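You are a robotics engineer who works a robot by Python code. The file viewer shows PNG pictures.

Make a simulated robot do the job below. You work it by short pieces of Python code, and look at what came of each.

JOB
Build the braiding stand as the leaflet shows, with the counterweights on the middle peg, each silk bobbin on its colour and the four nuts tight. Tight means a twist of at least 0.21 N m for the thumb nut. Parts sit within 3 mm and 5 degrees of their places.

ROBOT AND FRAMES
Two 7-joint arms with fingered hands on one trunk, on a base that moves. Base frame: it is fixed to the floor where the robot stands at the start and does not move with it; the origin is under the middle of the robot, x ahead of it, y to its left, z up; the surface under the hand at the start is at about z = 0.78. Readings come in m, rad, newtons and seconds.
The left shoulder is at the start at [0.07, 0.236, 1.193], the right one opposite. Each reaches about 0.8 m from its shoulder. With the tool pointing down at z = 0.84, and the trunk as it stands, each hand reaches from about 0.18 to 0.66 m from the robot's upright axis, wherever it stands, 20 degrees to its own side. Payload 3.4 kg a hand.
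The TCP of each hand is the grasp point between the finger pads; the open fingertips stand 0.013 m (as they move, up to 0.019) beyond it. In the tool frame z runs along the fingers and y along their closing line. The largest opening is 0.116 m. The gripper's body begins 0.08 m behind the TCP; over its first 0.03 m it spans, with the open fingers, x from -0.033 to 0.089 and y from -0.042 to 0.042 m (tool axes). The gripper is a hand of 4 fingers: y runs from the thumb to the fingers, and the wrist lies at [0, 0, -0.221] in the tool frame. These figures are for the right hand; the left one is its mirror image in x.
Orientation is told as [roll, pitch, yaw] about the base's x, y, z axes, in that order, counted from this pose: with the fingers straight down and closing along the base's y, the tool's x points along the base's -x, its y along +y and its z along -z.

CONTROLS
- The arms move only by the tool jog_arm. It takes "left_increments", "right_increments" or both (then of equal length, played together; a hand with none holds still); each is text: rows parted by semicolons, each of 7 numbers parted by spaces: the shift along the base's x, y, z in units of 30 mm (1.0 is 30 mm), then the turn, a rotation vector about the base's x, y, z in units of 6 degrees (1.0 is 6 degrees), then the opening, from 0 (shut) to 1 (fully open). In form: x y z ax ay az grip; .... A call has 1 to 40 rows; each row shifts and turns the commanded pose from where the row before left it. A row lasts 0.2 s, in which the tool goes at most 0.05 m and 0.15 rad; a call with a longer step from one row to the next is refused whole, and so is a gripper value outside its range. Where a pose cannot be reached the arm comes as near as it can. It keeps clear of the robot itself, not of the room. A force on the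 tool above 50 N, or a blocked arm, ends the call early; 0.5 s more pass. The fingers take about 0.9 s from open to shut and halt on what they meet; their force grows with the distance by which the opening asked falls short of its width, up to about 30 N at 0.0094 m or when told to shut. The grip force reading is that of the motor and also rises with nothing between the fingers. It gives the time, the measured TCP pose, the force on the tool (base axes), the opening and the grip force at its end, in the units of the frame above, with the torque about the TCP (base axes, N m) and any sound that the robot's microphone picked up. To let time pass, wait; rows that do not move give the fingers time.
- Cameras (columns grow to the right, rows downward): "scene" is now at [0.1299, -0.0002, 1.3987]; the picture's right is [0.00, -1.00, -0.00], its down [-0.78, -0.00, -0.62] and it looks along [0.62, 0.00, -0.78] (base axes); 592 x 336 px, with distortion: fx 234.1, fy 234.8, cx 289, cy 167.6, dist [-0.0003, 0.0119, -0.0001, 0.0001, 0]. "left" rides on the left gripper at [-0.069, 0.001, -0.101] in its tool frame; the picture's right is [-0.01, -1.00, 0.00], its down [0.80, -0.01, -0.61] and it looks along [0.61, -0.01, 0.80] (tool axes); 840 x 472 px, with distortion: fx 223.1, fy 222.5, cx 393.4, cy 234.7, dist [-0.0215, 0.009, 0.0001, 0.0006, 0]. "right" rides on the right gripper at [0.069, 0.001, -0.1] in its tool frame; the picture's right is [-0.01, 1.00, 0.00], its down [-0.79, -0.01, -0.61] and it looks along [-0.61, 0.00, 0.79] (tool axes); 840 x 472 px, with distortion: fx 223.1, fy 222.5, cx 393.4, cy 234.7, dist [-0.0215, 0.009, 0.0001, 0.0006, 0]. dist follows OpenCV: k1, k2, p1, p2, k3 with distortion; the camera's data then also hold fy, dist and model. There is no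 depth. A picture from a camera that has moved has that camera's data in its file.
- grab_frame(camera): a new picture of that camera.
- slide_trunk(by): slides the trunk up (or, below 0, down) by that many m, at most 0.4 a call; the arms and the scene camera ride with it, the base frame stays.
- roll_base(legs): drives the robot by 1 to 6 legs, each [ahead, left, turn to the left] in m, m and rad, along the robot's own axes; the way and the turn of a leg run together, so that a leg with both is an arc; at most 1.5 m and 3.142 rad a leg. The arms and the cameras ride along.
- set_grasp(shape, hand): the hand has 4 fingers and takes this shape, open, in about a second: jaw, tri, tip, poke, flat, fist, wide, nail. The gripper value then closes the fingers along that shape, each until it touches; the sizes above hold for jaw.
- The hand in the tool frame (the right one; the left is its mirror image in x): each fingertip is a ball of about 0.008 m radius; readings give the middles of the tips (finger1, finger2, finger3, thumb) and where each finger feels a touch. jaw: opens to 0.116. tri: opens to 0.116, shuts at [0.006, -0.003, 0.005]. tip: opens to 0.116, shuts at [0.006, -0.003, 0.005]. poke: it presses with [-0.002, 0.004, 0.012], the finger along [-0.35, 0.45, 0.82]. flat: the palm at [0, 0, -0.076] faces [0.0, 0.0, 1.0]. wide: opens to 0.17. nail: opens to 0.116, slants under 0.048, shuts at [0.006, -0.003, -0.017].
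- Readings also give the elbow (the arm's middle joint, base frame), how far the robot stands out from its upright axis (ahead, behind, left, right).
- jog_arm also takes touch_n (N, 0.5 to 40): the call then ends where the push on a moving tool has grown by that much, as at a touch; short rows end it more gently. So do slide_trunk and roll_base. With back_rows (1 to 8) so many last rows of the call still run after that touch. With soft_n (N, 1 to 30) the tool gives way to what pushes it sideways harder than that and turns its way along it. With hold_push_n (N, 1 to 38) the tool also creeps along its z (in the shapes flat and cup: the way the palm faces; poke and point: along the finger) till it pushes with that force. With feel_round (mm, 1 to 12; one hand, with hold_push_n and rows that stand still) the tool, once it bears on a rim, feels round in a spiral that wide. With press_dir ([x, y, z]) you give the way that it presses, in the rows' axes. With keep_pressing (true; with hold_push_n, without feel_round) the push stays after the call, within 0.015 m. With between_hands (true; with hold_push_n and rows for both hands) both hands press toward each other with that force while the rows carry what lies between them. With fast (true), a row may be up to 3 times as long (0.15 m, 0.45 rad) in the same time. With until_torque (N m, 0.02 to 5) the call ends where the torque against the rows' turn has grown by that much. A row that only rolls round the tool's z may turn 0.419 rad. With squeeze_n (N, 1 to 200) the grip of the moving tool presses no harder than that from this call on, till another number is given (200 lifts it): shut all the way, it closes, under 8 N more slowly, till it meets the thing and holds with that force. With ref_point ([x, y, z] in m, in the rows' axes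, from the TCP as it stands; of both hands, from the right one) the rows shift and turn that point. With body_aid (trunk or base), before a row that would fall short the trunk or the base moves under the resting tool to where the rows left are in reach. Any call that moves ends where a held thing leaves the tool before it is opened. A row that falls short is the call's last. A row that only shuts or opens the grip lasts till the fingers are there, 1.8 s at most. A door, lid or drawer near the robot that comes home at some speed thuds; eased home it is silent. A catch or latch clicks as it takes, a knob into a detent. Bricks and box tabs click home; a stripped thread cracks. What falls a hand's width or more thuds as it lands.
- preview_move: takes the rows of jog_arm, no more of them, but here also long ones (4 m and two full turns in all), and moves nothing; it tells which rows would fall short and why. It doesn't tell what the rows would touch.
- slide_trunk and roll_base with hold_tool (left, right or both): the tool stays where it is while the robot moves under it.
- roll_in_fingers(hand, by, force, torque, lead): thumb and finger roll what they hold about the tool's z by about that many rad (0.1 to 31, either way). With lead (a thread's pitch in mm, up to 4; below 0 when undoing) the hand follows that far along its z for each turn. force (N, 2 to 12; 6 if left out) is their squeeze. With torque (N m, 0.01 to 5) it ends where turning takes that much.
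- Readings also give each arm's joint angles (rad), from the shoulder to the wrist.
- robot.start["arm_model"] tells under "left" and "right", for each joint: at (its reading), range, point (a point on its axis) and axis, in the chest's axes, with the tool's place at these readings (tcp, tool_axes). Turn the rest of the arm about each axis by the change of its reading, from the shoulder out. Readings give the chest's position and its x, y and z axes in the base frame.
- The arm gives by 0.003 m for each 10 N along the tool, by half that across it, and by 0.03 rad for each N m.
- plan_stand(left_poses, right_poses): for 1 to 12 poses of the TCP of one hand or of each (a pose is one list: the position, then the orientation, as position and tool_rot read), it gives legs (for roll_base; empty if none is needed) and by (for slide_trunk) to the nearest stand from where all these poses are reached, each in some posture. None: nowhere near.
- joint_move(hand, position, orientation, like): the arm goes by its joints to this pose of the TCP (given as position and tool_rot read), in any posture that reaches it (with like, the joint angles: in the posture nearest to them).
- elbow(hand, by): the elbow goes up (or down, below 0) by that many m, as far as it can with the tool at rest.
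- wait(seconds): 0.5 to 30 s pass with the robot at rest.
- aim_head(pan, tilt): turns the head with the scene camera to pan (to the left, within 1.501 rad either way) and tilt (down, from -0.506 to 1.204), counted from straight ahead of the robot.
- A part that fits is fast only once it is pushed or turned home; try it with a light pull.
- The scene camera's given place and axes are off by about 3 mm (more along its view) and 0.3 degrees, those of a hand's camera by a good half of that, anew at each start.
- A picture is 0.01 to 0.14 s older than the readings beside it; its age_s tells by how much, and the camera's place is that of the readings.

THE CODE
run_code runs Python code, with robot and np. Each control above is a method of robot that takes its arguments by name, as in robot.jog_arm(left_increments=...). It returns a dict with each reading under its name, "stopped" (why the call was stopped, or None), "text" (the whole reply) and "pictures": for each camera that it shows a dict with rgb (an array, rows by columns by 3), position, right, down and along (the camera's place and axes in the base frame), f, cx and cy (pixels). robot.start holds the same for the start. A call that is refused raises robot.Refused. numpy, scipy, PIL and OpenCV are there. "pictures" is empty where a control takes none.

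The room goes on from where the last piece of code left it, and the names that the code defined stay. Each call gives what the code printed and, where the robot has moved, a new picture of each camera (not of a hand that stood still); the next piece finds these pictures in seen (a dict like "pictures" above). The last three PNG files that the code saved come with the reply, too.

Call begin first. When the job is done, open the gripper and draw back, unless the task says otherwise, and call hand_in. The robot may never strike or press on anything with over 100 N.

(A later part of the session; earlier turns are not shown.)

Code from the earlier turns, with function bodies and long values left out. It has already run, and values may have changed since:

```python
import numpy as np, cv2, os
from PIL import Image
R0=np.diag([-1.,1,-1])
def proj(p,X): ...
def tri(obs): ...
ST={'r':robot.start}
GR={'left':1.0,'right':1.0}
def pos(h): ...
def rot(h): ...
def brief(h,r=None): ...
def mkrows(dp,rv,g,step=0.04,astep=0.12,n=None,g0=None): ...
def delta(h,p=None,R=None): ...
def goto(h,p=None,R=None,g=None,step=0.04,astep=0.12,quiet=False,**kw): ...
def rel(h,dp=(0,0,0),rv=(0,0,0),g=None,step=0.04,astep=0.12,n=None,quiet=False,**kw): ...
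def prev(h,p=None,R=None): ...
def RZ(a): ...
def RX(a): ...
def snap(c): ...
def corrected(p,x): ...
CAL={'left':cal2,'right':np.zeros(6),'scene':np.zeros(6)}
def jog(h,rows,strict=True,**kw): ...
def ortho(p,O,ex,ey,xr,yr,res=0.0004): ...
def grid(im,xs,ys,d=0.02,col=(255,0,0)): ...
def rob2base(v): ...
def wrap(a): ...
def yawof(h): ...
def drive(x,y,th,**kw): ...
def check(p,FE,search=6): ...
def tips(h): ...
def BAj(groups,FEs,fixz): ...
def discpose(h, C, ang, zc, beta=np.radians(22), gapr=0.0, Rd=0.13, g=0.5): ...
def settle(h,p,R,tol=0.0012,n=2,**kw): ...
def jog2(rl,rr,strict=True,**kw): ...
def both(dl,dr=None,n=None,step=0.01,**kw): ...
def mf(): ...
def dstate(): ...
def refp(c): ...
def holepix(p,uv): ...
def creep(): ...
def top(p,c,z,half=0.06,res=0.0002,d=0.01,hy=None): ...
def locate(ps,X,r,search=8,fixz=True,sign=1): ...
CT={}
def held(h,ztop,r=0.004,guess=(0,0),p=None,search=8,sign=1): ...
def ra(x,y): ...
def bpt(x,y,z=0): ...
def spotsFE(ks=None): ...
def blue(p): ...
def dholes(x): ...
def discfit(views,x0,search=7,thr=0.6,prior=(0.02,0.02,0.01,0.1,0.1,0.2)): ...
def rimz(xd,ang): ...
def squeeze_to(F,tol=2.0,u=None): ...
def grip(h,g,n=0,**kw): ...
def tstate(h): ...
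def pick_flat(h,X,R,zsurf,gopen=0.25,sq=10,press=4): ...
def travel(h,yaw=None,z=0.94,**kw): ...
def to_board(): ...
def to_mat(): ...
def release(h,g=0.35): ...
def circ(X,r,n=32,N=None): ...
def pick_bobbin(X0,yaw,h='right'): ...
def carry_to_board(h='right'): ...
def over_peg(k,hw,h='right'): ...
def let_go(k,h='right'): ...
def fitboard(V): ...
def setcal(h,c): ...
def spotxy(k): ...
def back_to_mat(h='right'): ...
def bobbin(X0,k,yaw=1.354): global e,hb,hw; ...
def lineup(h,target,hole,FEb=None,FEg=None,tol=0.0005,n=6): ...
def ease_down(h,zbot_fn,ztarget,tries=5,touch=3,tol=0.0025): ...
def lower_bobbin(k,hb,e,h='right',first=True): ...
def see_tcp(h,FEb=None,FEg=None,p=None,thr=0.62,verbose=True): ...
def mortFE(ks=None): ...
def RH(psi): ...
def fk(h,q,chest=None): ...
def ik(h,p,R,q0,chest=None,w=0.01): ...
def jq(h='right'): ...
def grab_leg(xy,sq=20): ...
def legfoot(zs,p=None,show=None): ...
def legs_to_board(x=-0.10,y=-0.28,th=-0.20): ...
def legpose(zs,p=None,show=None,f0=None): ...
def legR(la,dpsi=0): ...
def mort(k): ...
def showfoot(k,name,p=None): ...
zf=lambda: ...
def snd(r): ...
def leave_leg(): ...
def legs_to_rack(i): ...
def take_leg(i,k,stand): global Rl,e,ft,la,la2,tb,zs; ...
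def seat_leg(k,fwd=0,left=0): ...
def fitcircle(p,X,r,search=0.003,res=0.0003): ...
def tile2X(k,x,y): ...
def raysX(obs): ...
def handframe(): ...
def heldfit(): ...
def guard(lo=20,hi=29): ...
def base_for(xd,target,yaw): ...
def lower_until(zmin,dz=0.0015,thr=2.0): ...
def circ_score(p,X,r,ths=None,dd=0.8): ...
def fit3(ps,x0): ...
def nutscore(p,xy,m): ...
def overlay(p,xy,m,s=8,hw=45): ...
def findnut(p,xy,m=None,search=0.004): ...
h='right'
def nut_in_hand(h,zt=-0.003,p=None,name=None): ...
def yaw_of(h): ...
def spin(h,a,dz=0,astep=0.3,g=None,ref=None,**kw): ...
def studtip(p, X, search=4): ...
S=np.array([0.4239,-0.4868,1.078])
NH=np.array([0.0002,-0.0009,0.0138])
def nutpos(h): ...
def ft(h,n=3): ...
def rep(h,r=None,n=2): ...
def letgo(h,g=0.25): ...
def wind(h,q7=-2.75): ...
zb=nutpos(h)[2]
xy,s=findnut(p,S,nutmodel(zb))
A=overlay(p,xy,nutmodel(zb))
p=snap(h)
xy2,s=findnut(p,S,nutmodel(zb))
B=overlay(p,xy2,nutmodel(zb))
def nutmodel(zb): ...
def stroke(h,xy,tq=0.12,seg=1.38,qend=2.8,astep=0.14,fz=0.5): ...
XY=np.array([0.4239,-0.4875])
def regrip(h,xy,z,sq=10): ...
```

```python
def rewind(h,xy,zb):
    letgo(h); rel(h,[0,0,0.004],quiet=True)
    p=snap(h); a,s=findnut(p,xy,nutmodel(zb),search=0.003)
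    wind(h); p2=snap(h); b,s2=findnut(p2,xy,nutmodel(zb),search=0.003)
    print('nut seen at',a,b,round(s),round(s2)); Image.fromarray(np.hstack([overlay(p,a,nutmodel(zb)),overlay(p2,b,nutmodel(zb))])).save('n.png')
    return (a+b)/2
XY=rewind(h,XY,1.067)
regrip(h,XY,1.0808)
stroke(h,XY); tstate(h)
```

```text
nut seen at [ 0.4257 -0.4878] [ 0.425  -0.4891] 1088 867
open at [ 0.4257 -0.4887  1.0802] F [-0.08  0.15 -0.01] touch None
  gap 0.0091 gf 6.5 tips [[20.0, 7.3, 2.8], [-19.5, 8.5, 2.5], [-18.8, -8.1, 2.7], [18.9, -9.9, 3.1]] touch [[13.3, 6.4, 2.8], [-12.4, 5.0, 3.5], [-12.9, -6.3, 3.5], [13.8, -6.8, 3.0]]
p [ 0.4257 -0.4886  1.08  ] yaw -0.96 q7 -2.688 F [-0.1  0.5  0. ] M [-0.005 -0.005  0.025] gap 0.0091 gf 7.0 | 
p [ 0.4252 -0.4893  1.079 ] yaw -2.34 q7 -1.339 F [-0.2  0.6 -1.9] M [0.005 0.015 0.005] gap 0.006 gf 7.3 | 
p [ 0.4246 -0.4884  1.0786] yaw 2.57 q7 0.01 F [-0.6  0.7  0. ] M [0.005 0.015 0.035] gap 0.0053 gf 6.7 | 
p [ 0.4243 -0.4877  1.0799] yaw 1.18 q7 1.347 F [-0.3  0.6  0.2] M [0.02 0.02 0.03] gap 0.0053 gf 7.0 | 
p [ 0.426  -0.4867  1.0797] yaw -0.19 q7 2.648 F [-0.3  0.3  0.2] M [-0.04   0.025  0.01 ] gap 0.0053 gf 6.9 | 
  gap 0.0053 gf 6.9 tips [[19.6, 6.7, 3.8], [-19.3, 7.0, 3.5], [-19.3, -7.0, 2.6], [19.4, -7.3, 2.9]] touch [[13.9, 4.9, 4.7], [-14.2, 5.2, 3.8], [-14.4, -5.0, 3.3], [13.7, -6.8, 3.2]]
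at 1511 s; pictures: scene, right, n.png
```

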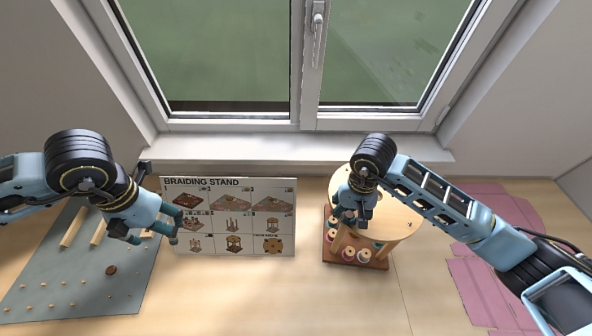

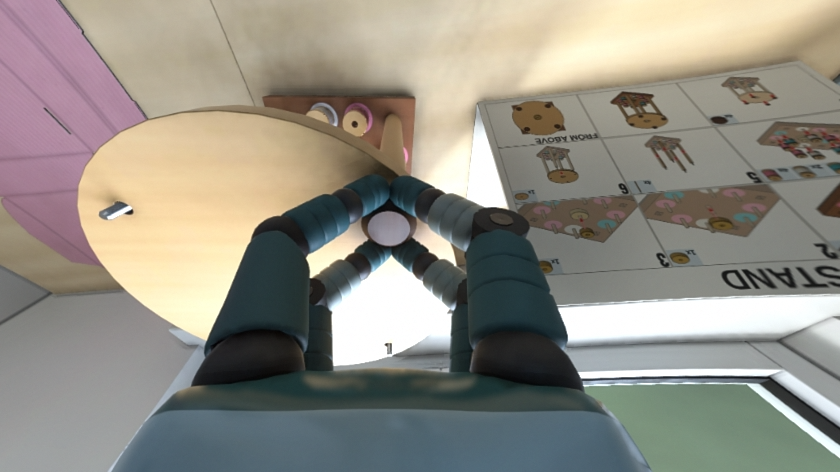

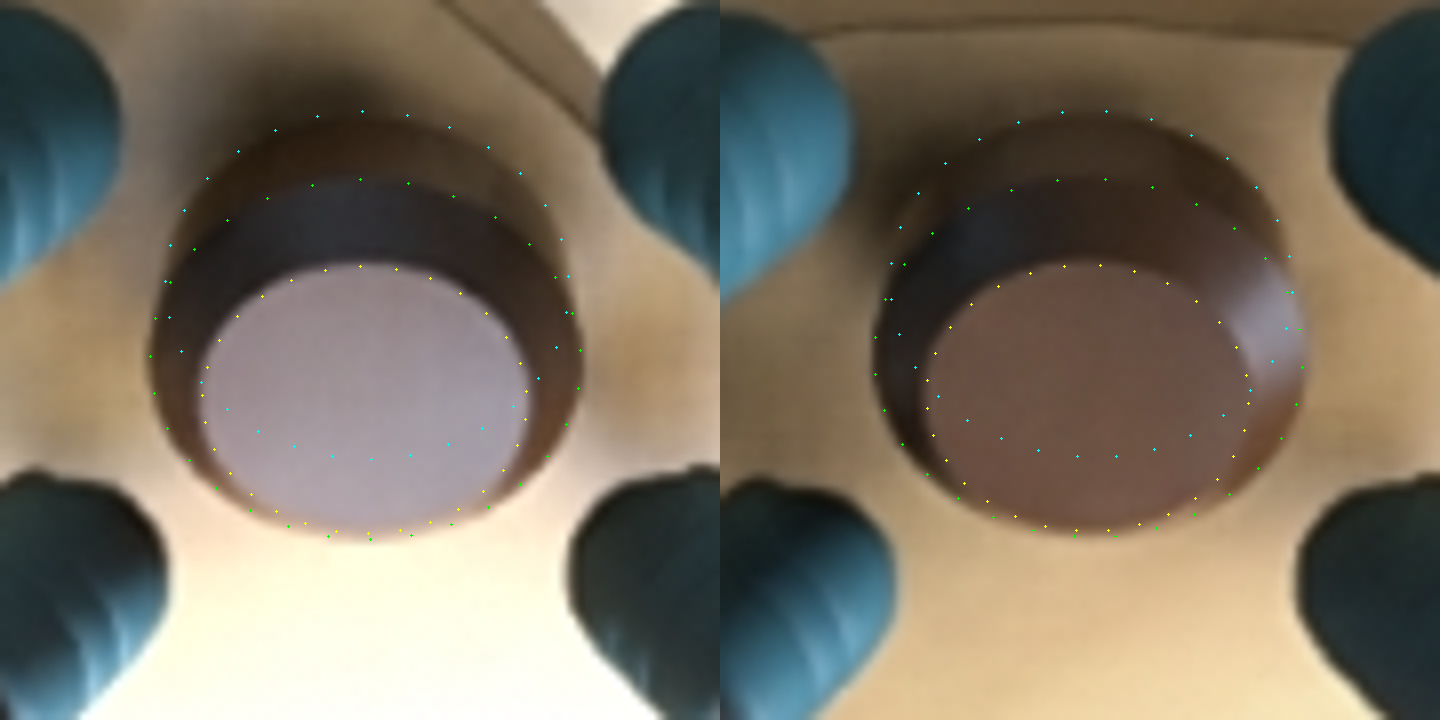

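```python
def rewind(h,xy,zb):
    letgo(h); rel(h,[0,0,0.004],quiet=True)
    ps_=[snap(h)]; q=ST['r'][h+'_joint angles'][6]; tot=(q+2.75)*1.02
    n=max(1,int(round(tot/1.85)))
    for i in range(n):
        spin(h,tot/n,astep=0.4); ps_.append(snap(h))
    pts=[findnut(p,xy,nutmodel(zb),search=0.003)[0] for p in ps_]
    ob=[(corrected(p,CAL[h]),*proj(corrected(p,CAL[h]),[*a,zb+0.013])[0]) for p,a in zip(ps_,pts)]
    X,e=tri(ob); print('nut seen at',np.round(pts,4).tolist(),'tri',X,'bottom z',round(X[2]-0.013,4),e)
    Image.fromarray(np.hstack([overlay(p,a,nutmodel(zb),s=5) for p,a in zip(ps_,pts)])).save('n.png')
    return np.mean(pts,0) if n<2 else X[:2]
XY=rewind(h,XY,1.066)
R=RZ(yaw_of(h))@R0; t=np.r_[XY,pos(h)[2]]-R@(NH*[1,1,0]); goto(h,t,R,quiet=True)
r=rel(h,[0,0,-0.008],step=0.001,touch_n=2); tstate(h); print(ft(h,1))
```

```text
nut seen at [[0.4251, -0.4882], [0.4232, -0.4861], [0.4234, -0.4887], [0.424, -0.4879]] tri [ 0.4238 -0.4877  1.0805] bottom z 1.0675 [0.0004, 0.0007, 0.0008, 0.0006]
t=1520.3 right p=[ 0.425  -0.4872  1.0807] rpy=[-0.005  0.003 -0.973] F=[-0.2, -0.1, -0.7] M=[0.01, 0.02, -0.01] gap=0.0305 gf=0.1 stop=stopped in row 8 (right hand): the force on the tool changed by as much as was asked; the commanded pose now lies on the row's line, as far along as the tool got
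  gap 0.0305 gf 0.1 tips [[19.3, 23.7, 5.0], [-19.3, 23.3, 5.1], [-18.9, -22.8, 3.5], [18.6, -23.1, 4.1]] touch []
(array([-0.26, -0.51,  0.12]), array([ 0.  ,  0.  , -0.02]))
at 1521 s; pictures: scene, right, n.png
```

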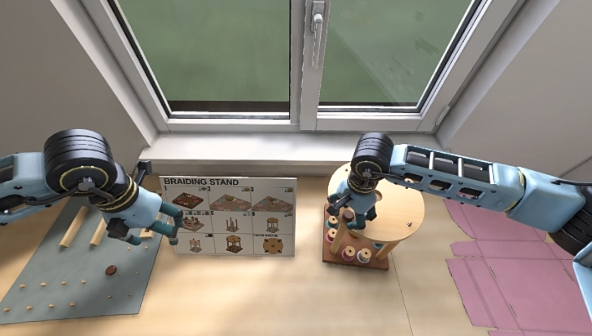

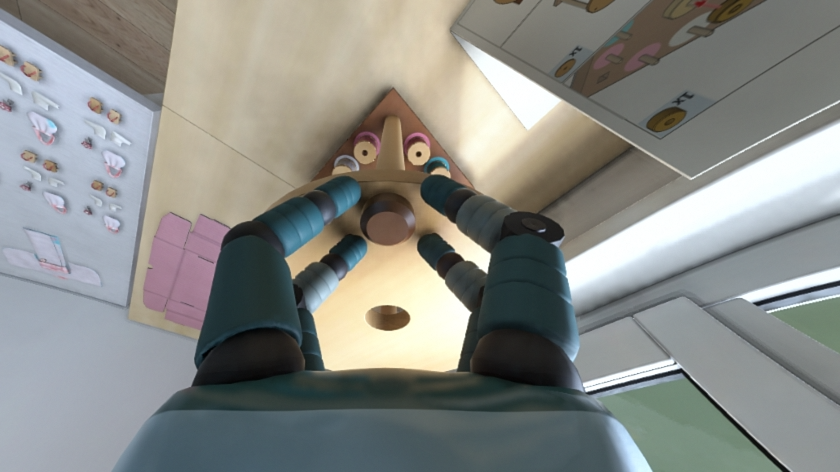

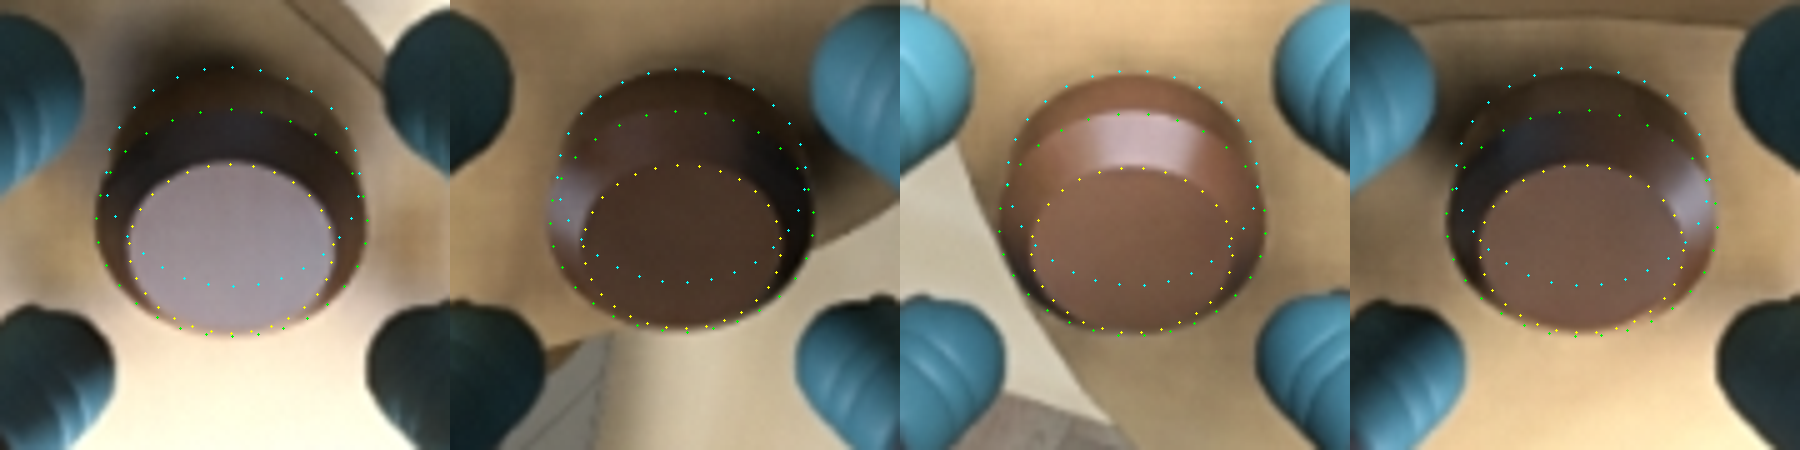

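```python
regrip(h,XY,1.0802)
stroke(h,XY); tstate(h)
```

```text
open at [ 0.4249 -0.4856  1.0798] F [ 0.09 -0.27  2.77] touch [None, [-0.0186, 0.0248, 0.0135], None, None]
  gap 0.0079 gf 9.8 tips [[18.3, 7.8, 3.5], [-19.2, 5.5, 3.0], [-19.3, -9.4, 2.9], [18.6, -9.4, 3.0]] touch [[13.8, 4.5, 2.6], [-13.9, 3.1, 3.7], [-14.1, -6.2, 3.4], [14.3, -5.7, 2.8]]
p [ 0.4246 -0.4862  1.0792] yaw -0.97 q7 -2.677 F [ 0.4 -0.4 -0.2] M [-0.045 -0.005 -0.025] gap 0.0079 gf 10.5 | 
p [ 0.4249 -0.4888  1.0785] yaw -2.35 q7 -1.323 F [ 0.4 -0.1  0.1] M [ 0.025 -0.01   0.025] gap 0.0079 gf 10.2 | 
p [ 0.4232 -0.4868  1.0785] yaw 2.56 q7 0.026 F [-0.1 -0.2  0.1] M [ 0.02  -0.015  0.035] gap 0.0079 gf 9.8 | 
p [ 0.4236 -0.4869  1.0784] yaw 1.17 q7 1.358 F [-0.5  0.6 -0.1] M [ 0.015  0.005 -0.04 ] gap 0.0078 gf 9.2 | 
p [ 0.4249 -0.4879  1.079 ] yaw -0.21 q7 2.653 F [-0.5  0.2 -0.2] M [ 0.    -0.04   0.025] gap 0.0078 gf 9.9 | 
  gap 0.0078 gf 9.9 tips [[18.9, 5.9, 3.2], [-19.2, 5.5, 3.0], [-19.4, -7.6, 3.1], [18.6, -9.4, 3.0]] touch [[13.8, 4.1, 3.0], [-14.2, 1.8, 3.4], [-15.3, -6.3, 4.0], [15.0, -5.8, 3.1]]
at 1541 s; pictures: scene, right
```

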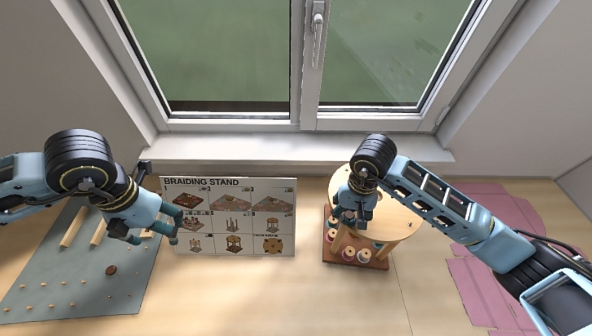

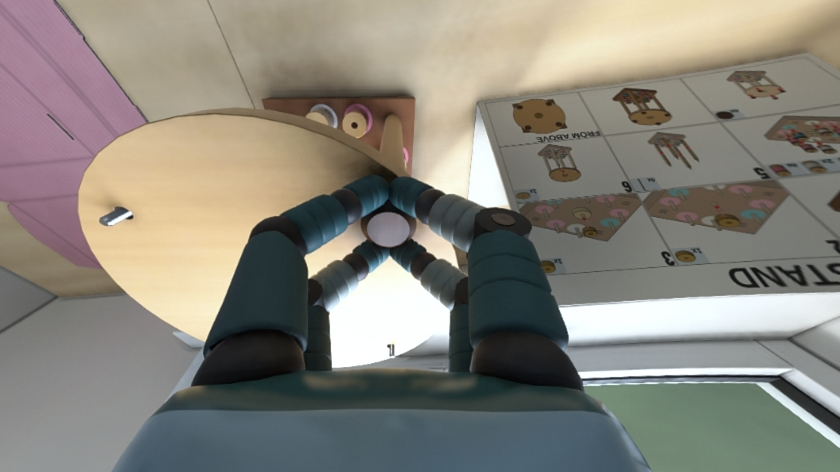

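```python
def letgo(h,g=0.25):
    jog(h,mkrows([0,0,0.002],[0,0,0],g,n=1)+[[0,0,0,0,0,0,g]]*2,strict=False)
    for i in range(3):
        if abs(ST['r'][h+'_finger_gap']-g*0.116)<0.004: break
        jog(h,[[0,0,0,0,0,0,g]]*2,strict=False)
XY=rewind(h,XY,1.066)
RL=RZ(0.366)@RX(-0.87)@R0; C=np.array([0.36,-0.32,1.072]); PL=C-RL@CT['left']['position']; print(PL,RL[:,2])
_=prev('left',PL+[0,0.05,0.05],RL)
```

```text
nut seen at [[0.4234, -0.4874], [0.4238, -0.4882], [0.4226, -0.49], [0.4242, -0.4883]] tri [ 0.4236 -0.4884  1.0796] bottom z 1.0666 [0.0012, 0.0002, 0.0015, 0.0006]
[ 0.3243 -0.4139  1.0082] [ 0.2735 -0.7137 -0.6448]
every row is in reach
left fingertips at the last pose, as now bent (base frame): [[0.334, -0.339, 1.027], [0.298, -0.353, 1.028], [0.315, -0.398, 1.083], [0.351, -0.384, 1.083]]
at 1547 s; pictures: scene, right, n.png
```

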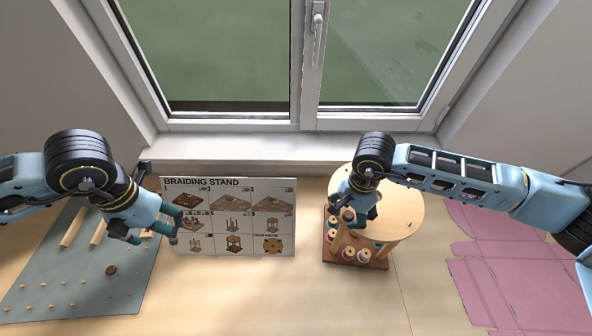

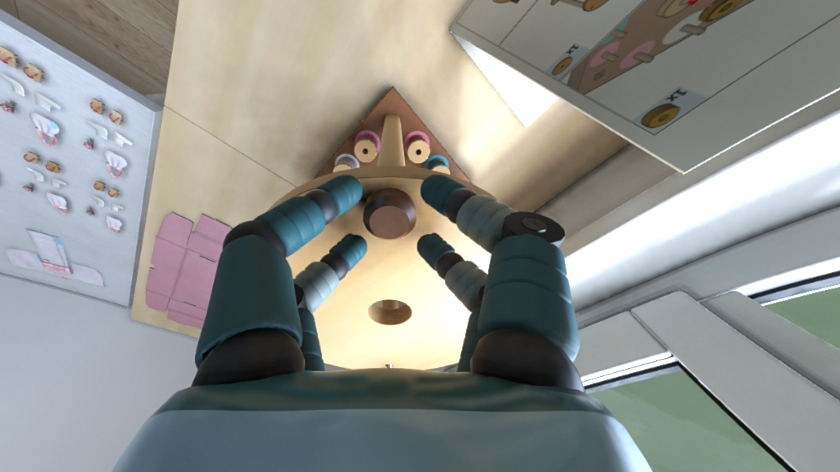

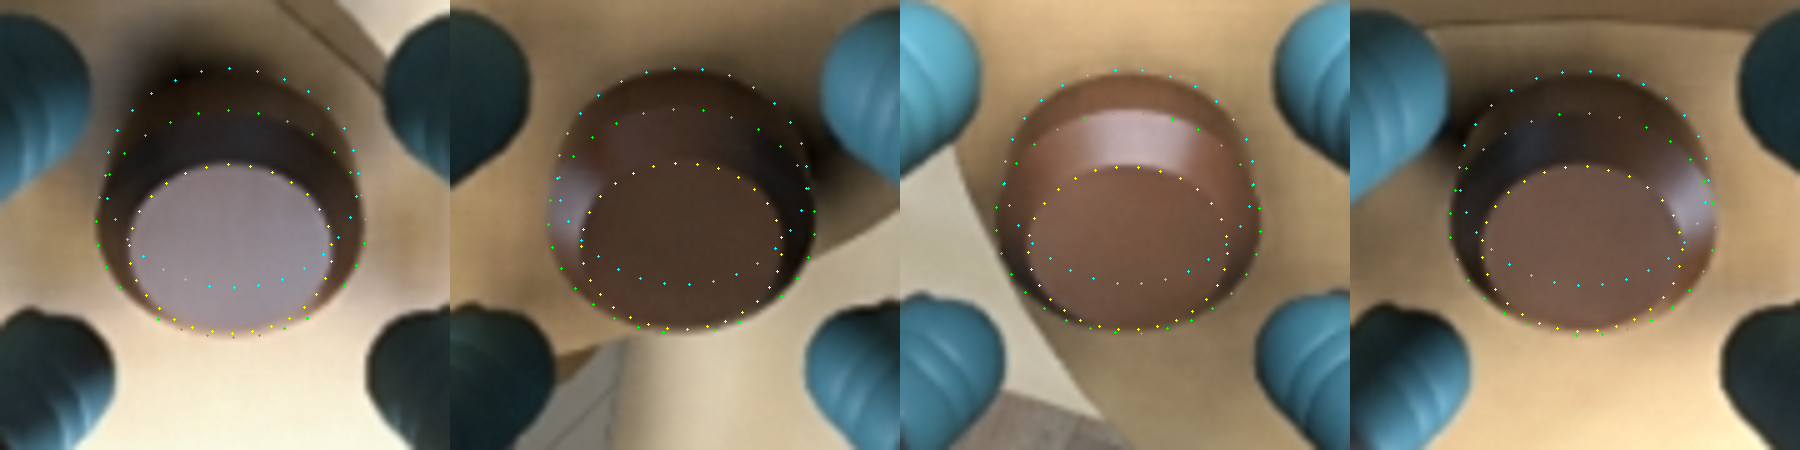

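```python
goto('left',PL+[0,0.06,0.10],RL,g=0.1,step=0.025); goto('left',PL,RL,step=0.015); jq('left')
def sideview(X,name='v.png',half=0.035,res=0.0001,p=None):
    p=p or snap('left'); d=np.array(X)-p['position']; d[2]=0; d/=np.linalg.norm(d); ex=np.array([d[1],-d[0],0])
    a,xs,ys=ortho(p,[X[0],X[1],0],ex,[0,0,-1],(-half,half),(-1.095,-1.040),res); g=grid(a,xs,ys,0.005)
    (g if hasattr(g,'save') else Image.fromarray(g)).save(name); return p
p=sideview(np.r_[XY,1.07],res=0.00007); print(corrected(p,CAL['left'])['position'])
```

```text
['left hand out of reach, approached as far as the arm can: row 6 (row 6: joint 4 at its end (1 is at the shoulder); short by 0.024 m and 0.07 rad)']
t=1549.0 left p=[ 0.362  -0.173   1.1427] rpy=[-0.333 -0.045  0.088] F=[-0.1, 0.4, 0.5] M=[0.01, 0.03, 0.01] gap=0.0101 gf=0.0 stop=None
Traceback (most recent call last):
  File "code124", line 2, in <module>
    goto('left',PL+[0,0.06,0.10],RL,g=0.1,step=0.025); goto('left',PL,RL,step=0.015); jq('left')
    ~~~~^^^^^^^^^^^^^^^^^^^^^^^^^^^^^^^^^^^^^^^^^^^^^
  File "code3", line 34, in goto
    r=jog(h,mkrows(dp,rv,g,step,astep),**kw)
  File "code21", line 11, in jog
    if strict: brief(h); raise Short(bad[0])
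                         ^^^^^^^^^^^^^^^^^^^
Short: left hand out of reach, approached as far as the arm can: row 6 (row 6: joint 4 at its end (1 is at the shoulder); short by 0.024 m and 0.07 rad)
at 1549 s; pictures: scene, left
```

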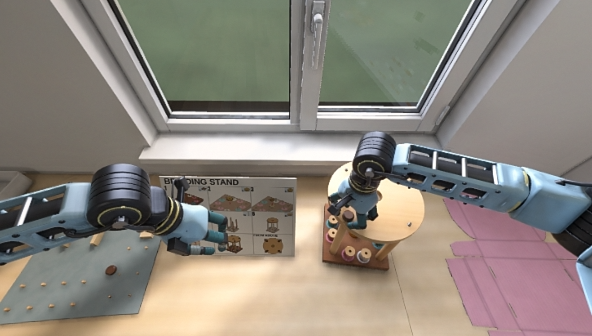

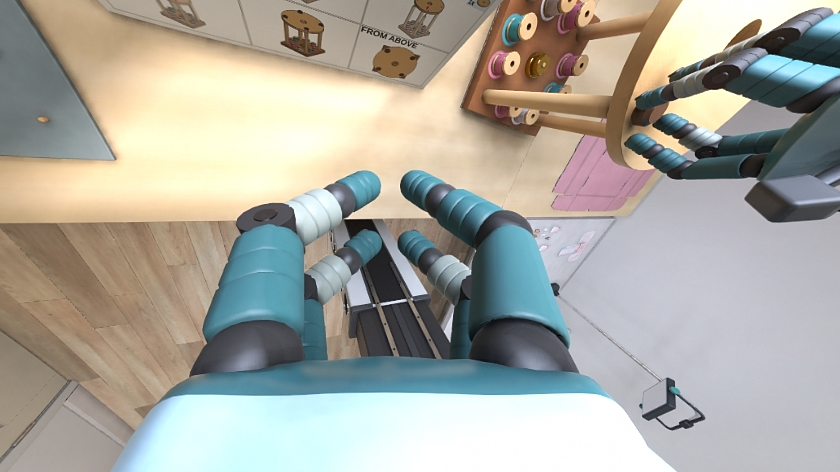

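```python
goto('left',[0.35,-0.20,1.07],step=0.02)
_=prev('left',PL+[0,0.06,0.03],RL)
goto('left',PL+[0,0.06,0.03],RL,step=0.02); goto('left',PL,RL,step=0.015); jq('left')
def sideview(X,name='v.png',half=0.035,res=0.0001,p=None):
    p=p or snap('left'); d=np.array(X)-p['position']; d[2]=0; d/=np.linalg.norm(d); ex=np.array([d[1],-d[0],0])
    a,xs,ys=ortho(p,[X[0],X[1],0],ex,[0,0,-1],(-half,half),(-1.095,-1.040),res); g=grid(a,xs,ys,0.005)
    (g if hasattr(g,'save') else Image.fromarray(g)).save(name); return p
p=sideview(np.r_[XY,1.07],res=0.00007); print(corrected(p,CAL['left'])['position'])
```

```text
t=1551.2 left p=[ 0.3501 -0.2017  1.0694] rpy=[-0.333 -0.045  0.088] F=[0.6, 0.2, -0.2] M=[-0.01, 0.01, 0.0] gap=0.0113 gf=0.0 stop=None
every row is in reach
left fingertips at the last pose, as now bent (base frame): [[0.34, -0.341, 1.026], [0.304, -0.355, 1.025], [0.31, -0.371, 1.045], [0.346, -0.358, 1.046]]
t=1553.4 left p=[ 0.3264 -0.3522  1.0379] rpy=[-0.868  0.004  0.361] F=[-0.5, -0.4, 0.4] M=[-0.04, 0.0, 0.02] gap=0.0113 gf=0.0 stop=None
t=1555.1 left p=[ 0.3218 -0.4143  1.0079] rpy=[-0.874 -0.001  0.37 ] F=[0.2, 0.1, 0.9] M=[-0.02, 0.0, -0.01] gap=0.0113 gf=0.0 stop=None
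  q [-0.29, 0.244, -0.777, 2.039, -2.861, 0.84, -0.421] elbow [0.0653, -0.0164, 1.1519]
[ 0.3574 -0.321   1.0717]
at 1555 s; pictures: scene, left, v.png
```

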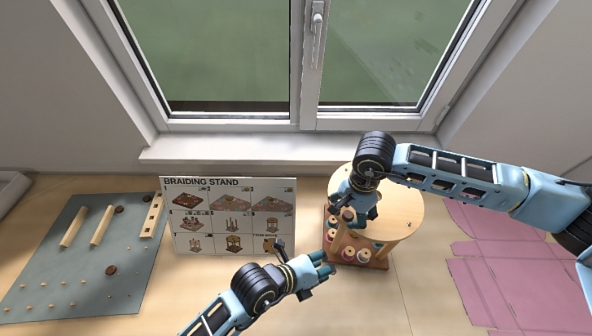

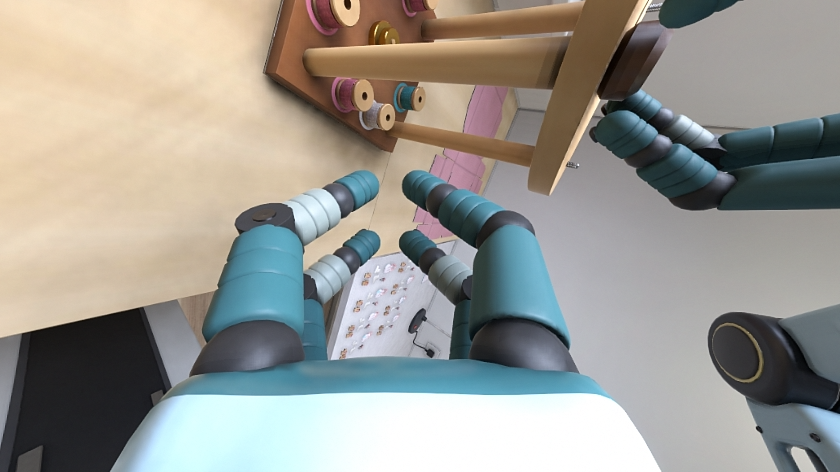

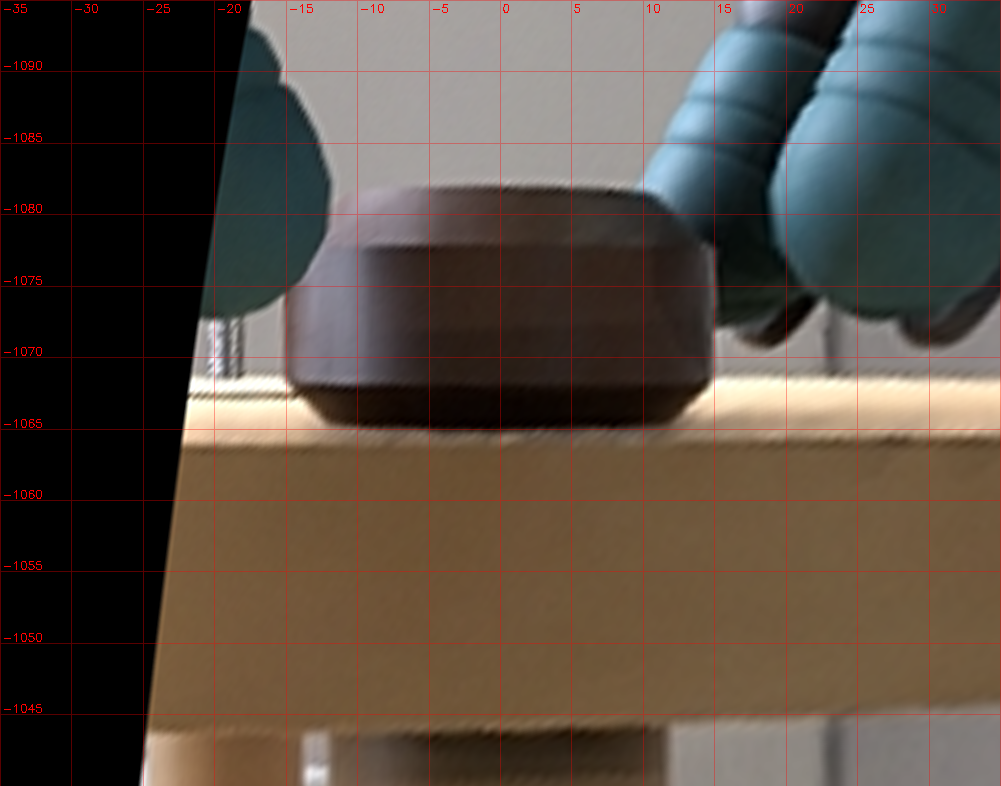

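```python
regrip(h,XY,1.0805,sq=14)
hit=stroke(h,XY,seg=0.7,astep=0.07); tstate(h)
p=sideview(np.r_[XY,1.07],res=0.00007)
```

```text
open at [ 0.4256 -0.4866  1.0818] F [ 0.04  0.27 -0.09] touch None
  gap 0.0001 gf 14.4 tips [[19.3, 4.7, 2.7], [-19.5, 5.4, 3.9], [-19.1, -6.0, 4.4], [18.3, -6.4, 3.4]] touch []
p [ 0.4244 -0.4858  1.0859] yaw -0.98 q7 -2.67 F [-0.7  0.2  9.4] M [ 0.005  0.04  -0.035] gap 0.0001 gf 13.5 | 
p [ 0.4245 -0.487   1.0842] yaw -1.68 q7 -1.995 F [-0.9  0.5 11.1] M [0.015 0.015 0.04 ] gap 0.0001 gf 14.2 | 
p [ 0.4243 -0.4878  1.0855] yaw -2.37 q7 -1.307 F [-0.5  0.9 11. ] M [ 0.015 -0.01   0.04 ] gap 0.0001 gf 14.1 | 
p [ 0.4239 -0.4895  1.0858] yaw -3.07 q7 -0.621 F [-0.   1.4  8.8] M [ 0.025 -0.01   0.055] gap 0.0001 gf 14.0 | 
p [ 0.4242 -0.4878  1.0846] yaw 2.51 q7 0.065 F [-0.8  1.5 10.4] M [0.035 0.    0.095] gap 0.0001 gf 13.9 | 
p [ 0.4228 -0.489   1.0865] yaw 1.81 q7 0.74 F [ 0.3  3.5 10.3] M [ 0.04 -0.01  0.15] gap 0.0001 gf 14.0 | 
p [ 0.4229 -0.4872  1.0849] yaw 1.19 q7 1.347 F [0.3 2.6 1.8] M [0.04  0.005 0.165] gap 0.0001 gf 14.0 | stopped in row 10 (right hand): the torque grew by the amount asked; t
stopped in row 10 (right hand): the torque grew by the amount asked; the commanded pose is now the measured one
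  gap 0.0001 gf 14.0 tips [[19.0, 3.8, 3.2], [-18.2, 6.0, 3.5], [-19.2, -5.0, 4.0], [18.3, -6.4, 3.4]] touch []
at 1584 s; pictures: scene, right, v.png
```

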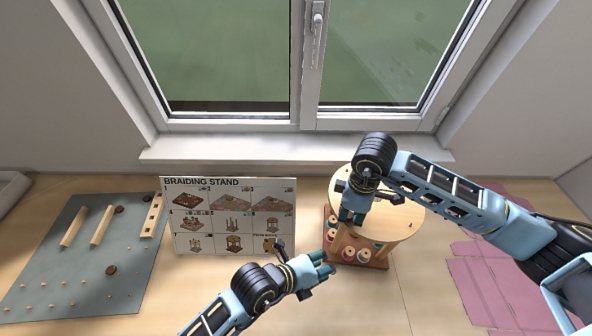

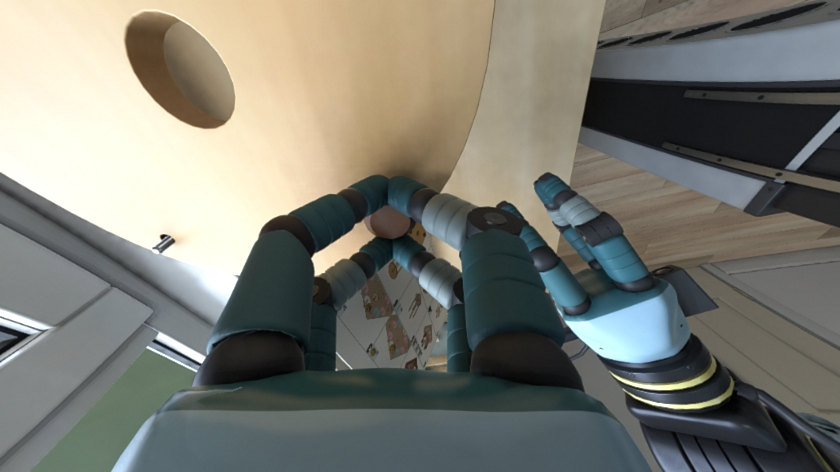

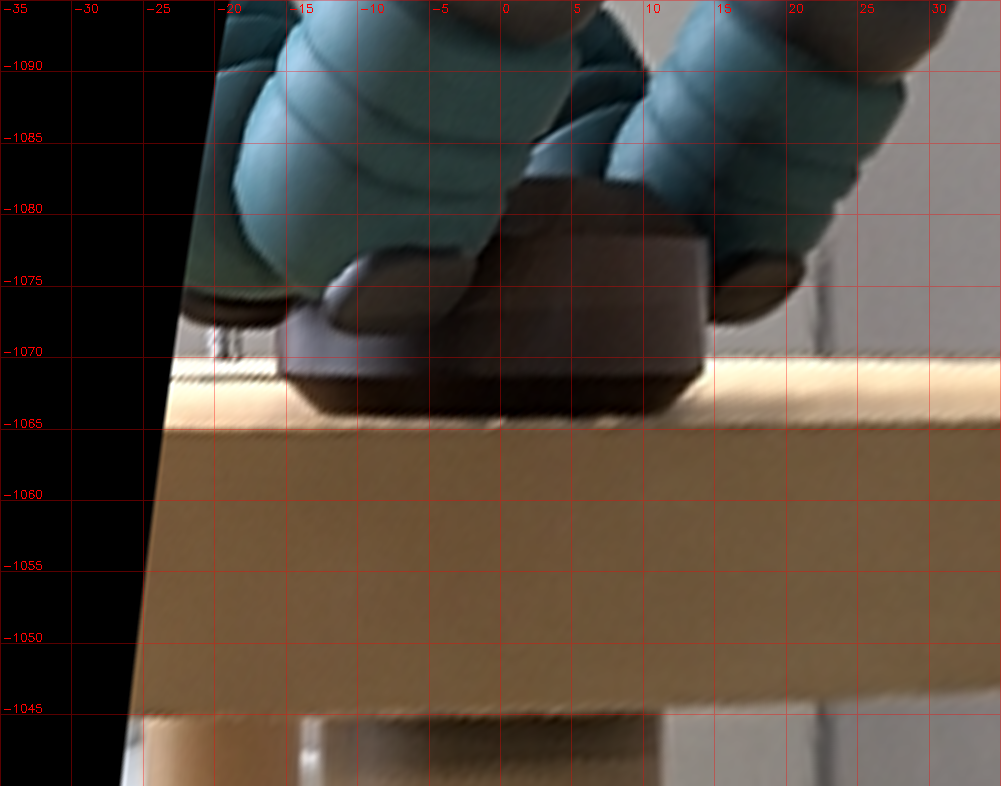

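```python
letgo(h); 
p=sideview(np.r_[XY,1.07],name='v0.png',res=0.00007)
XY=rewind(h,XY,1.066)
def lowgrip(h,xy,sq=7):
    R=RZ(yaw_of(h))@R0; t=np.r_[xy[:2],1.083]-R@(NH*[1,1,0])
    goto(h,np.r_[t[:2],max(pos(h)[2],1.083)],R,g=0.22,quiet=True); dp,_=delta(h,t,R); rel(h,dp*[0.7,0.7,1],quiet=True,step=0.002)
    rel(h,[0,0,-0.007],step=0.001,touch_n=2.5,quiet=True)
    for i in range(3):
        F,_=ft(h,1); print('open at',pos(h),'F',F,'touch',ST['r'].get(h+'_touch'))
        if F[2]>1.5: break
        rel(h,[0,0,-0.0008],quiet=True)
    grip(h,0.0,n=5,squeeze_n=sq,strict=False); jog(h,[[0,0,0,0,0,0,0]]*2,strict=False); tstate(h); return rep(h)
lowgrip(h,XY)
p=sideview(np.r_[XY,1.07],res=0.00007)
```

```text
nut seen at [[0.4232, -0.4862], [0.4233, -0.4891], [0.4235, -0.4871]] tri [ 0.4233 -0.4876  1.0796] bottom z 1.0666 [0.0009, 0.0014, 0.0007]
open at [ 0.4236 -0.4863  1.0795] F [-0.27  0.22  0.34] touch [None, [-0.0223, 0.022, 0.0139], None, [0.0158, -0.0226, 0.0144]]
open at [ 0.4223 -0.4869  1.0801] F [-0.76  0.64  3.96] touch [None, [-0.0196, 0.022, 0.0136], [-0.0188, -0.0217, 0.0138], None]
  gap 0.0138 gf 6.8 tips [[18.6, 9.4, 2.0], [-18.4, 7.7, 2.0], [-19.3, -10.0, 2.2], [18.5, -11.5, 2.0]] touch [[14.1, 8.0, 1.4], [-13.2, 6.1, 2.1], [-13.1, -5.7, 2.5], [13.4, -8.2, 3.5]]
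p [ 0.4241 -0.4866  1.0783] yaw -0.91 q7 -2.74 F [ 0.9 -0.2  0.1] M [ 0.015  0.    -0.04 ] gap 0.0137 gf 7.0 |
at 1600 s; pictures: scene, right, v0.png, n.png, v.png
```

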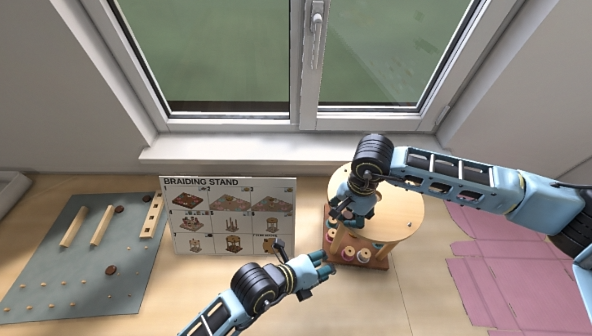

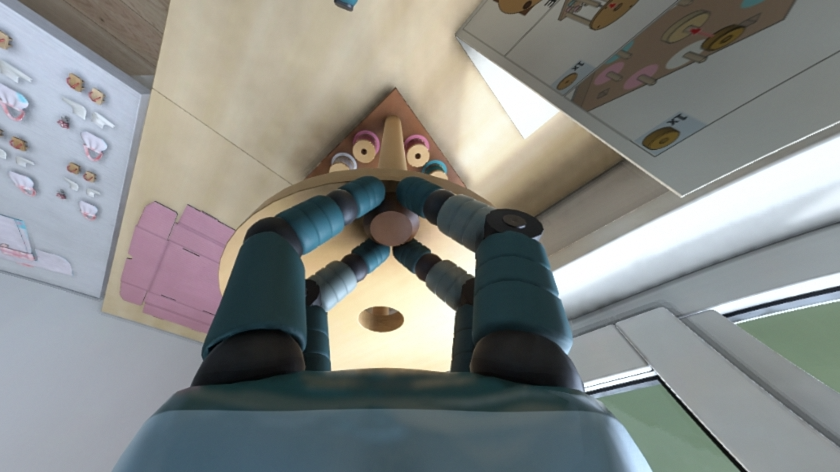

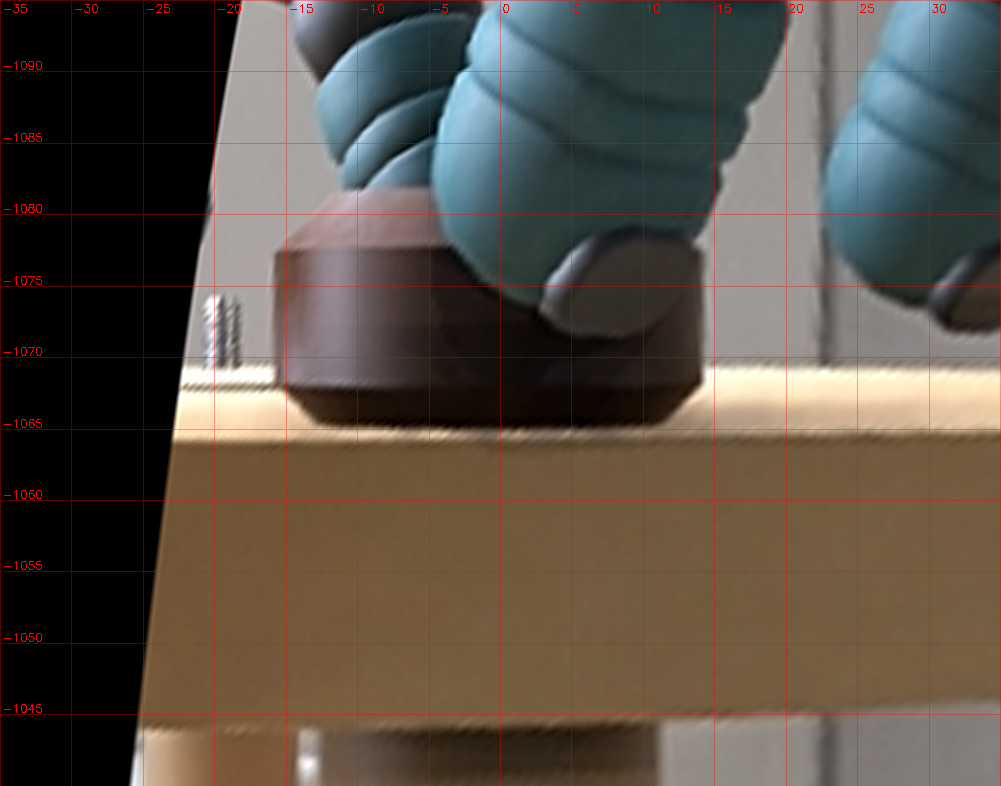

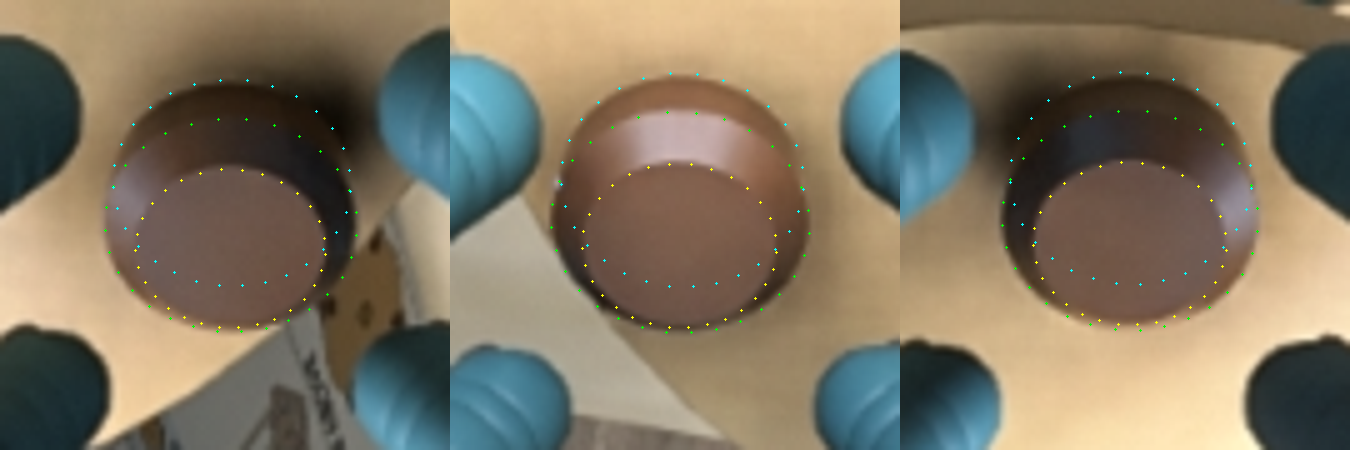

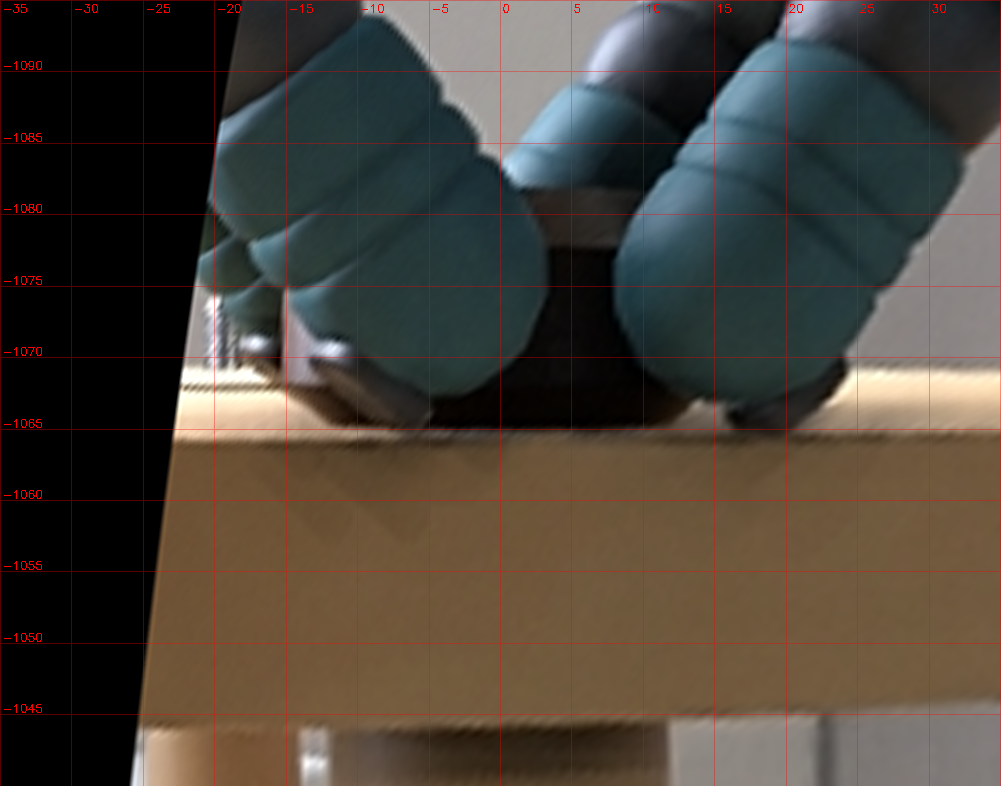

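```python
def tighten(h,xy,goal=0.30,da=0.12,nmax=14,nread=4):
    F=np.array(ST['r'].get(h+'_mean force',[0,0,0]))
    for i in range(nmax):
        if ST['r'][h+'_joint angles'][6]>2.75: break
        e=np.clip(F[:2]*0.0003,-0.0006,0.0006)
        r=jog(h,mkrows([e[0],e[1],0],[0,0,-da],GR[h],n=3),ref_point=[float(v) for v in rot(h)@(NH*[1,1,0])],strict=False)
        F,M=rep(h,r,n=nread)
        if M[2]>goal or r['stopped'] or ST['r'][h+'_finger_gap']<0.001 or F[2]>6: break
    tstate(h); return M[2]
jog(h,[[0,0,0,0,0,0,0]]*3,strict=False,squeeze_n=10); tstate(h); rep(h)
tighten(h,XY,nmax=8)
p=sideview(np.r_[XY,1.07],res=0.00007)
```

```text
gap 0.0116 gf 10.0 tips [[18.8, 8.5, 2.2], [-19.1, 5.7, 2.2], [-19.2, -7.8, 2.4], [19.5, -8.9, 1.8]] touch [[14.0, 6.6, 2.4], [-13.5, 3.0, 0.7], [-13.9, -5.5, 2.3], [14.1, -7.1, 1.7]]
p [ 0.4243 -0.4864  1.0783] yaw -0.91 q7 -2.74 F [ 1.5  0.1 -0.1] M [ 0.02   0.025 -0.005] gap 0.0108 gf 9.9 | 
p [ 0.4246 -0.4874  1.0778] yaw -1.02 q7 -2.634 F [0.8 1.5 0. ] M [0.023 0.012 0.078] gap 0.0103 gf 10.8 | 
p [ 0.4253 -0.486   1.0778] yaw -1.15 q7 -2.512 F [ 0.5 -0.4 -0.1] M [-0.008  0.01   0.115] gap 0.0101 gf 9.8 | 
p [ 0.4251 -0.4861  1.0778] yaw -1.25 q7 -2.403 F [-0.2 -0.   0.1] M [0.008 0.042 0.208] gap 0.01 gf 9.5 | 
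p [ 0.4256 -0.4865  1.0777] yaw -1.38 q7 -2.283 F [ 0.   1.5 -0. ] M [-0.02  -0.008  0.227] gap 0.0095 gf 10.9 | 
p [ 0.4251 -0.4871  1.0776] yaw -1.5 q7 -2.171 F [-0.2  1.8  0.1] M [-0.02  -0.008  0.252] gap 0.0094 gf 9.8 | 
p [ 0.4252 -0.4867  1.0774] yaw -1.61 q7 -2.051 F [-0.6  0.5 -0. ] M [-0.03  0.03  0.26] gap 0.0089 gf 10.3 | 
p [ 0.4255 -0.4867  1.0775] yaw -1.74 q7 -1.93 F [-1.1 -0.2 -2.6] M [-0.03   0.032  0.283] gap 0.0088 gf 10.1 | 
p [ 0.4246 -0.4868  1.0775] yaw -1.86 q7 -1.81 F [ 1.2 -0.3 -2.1] M [-0.02  -0.012  0.295] gap 0.0086 gf 9.6 | 
  gap 0.0086 gf 9.6 tips [[19.1, 3.2, 1.1], [-18.7, 5.8, 2.1], [-19.0, -3.0, 0.5], [18.6, -8.2, 2.3]] touch [[14.3, 3.2, 1.8], [-13.3, 3.7, 3.3], [-13.1, -2.6, 1.8], [14.7, -6.1, 1.8]]
at 1627 s; pictures: scene, right, v.png
```

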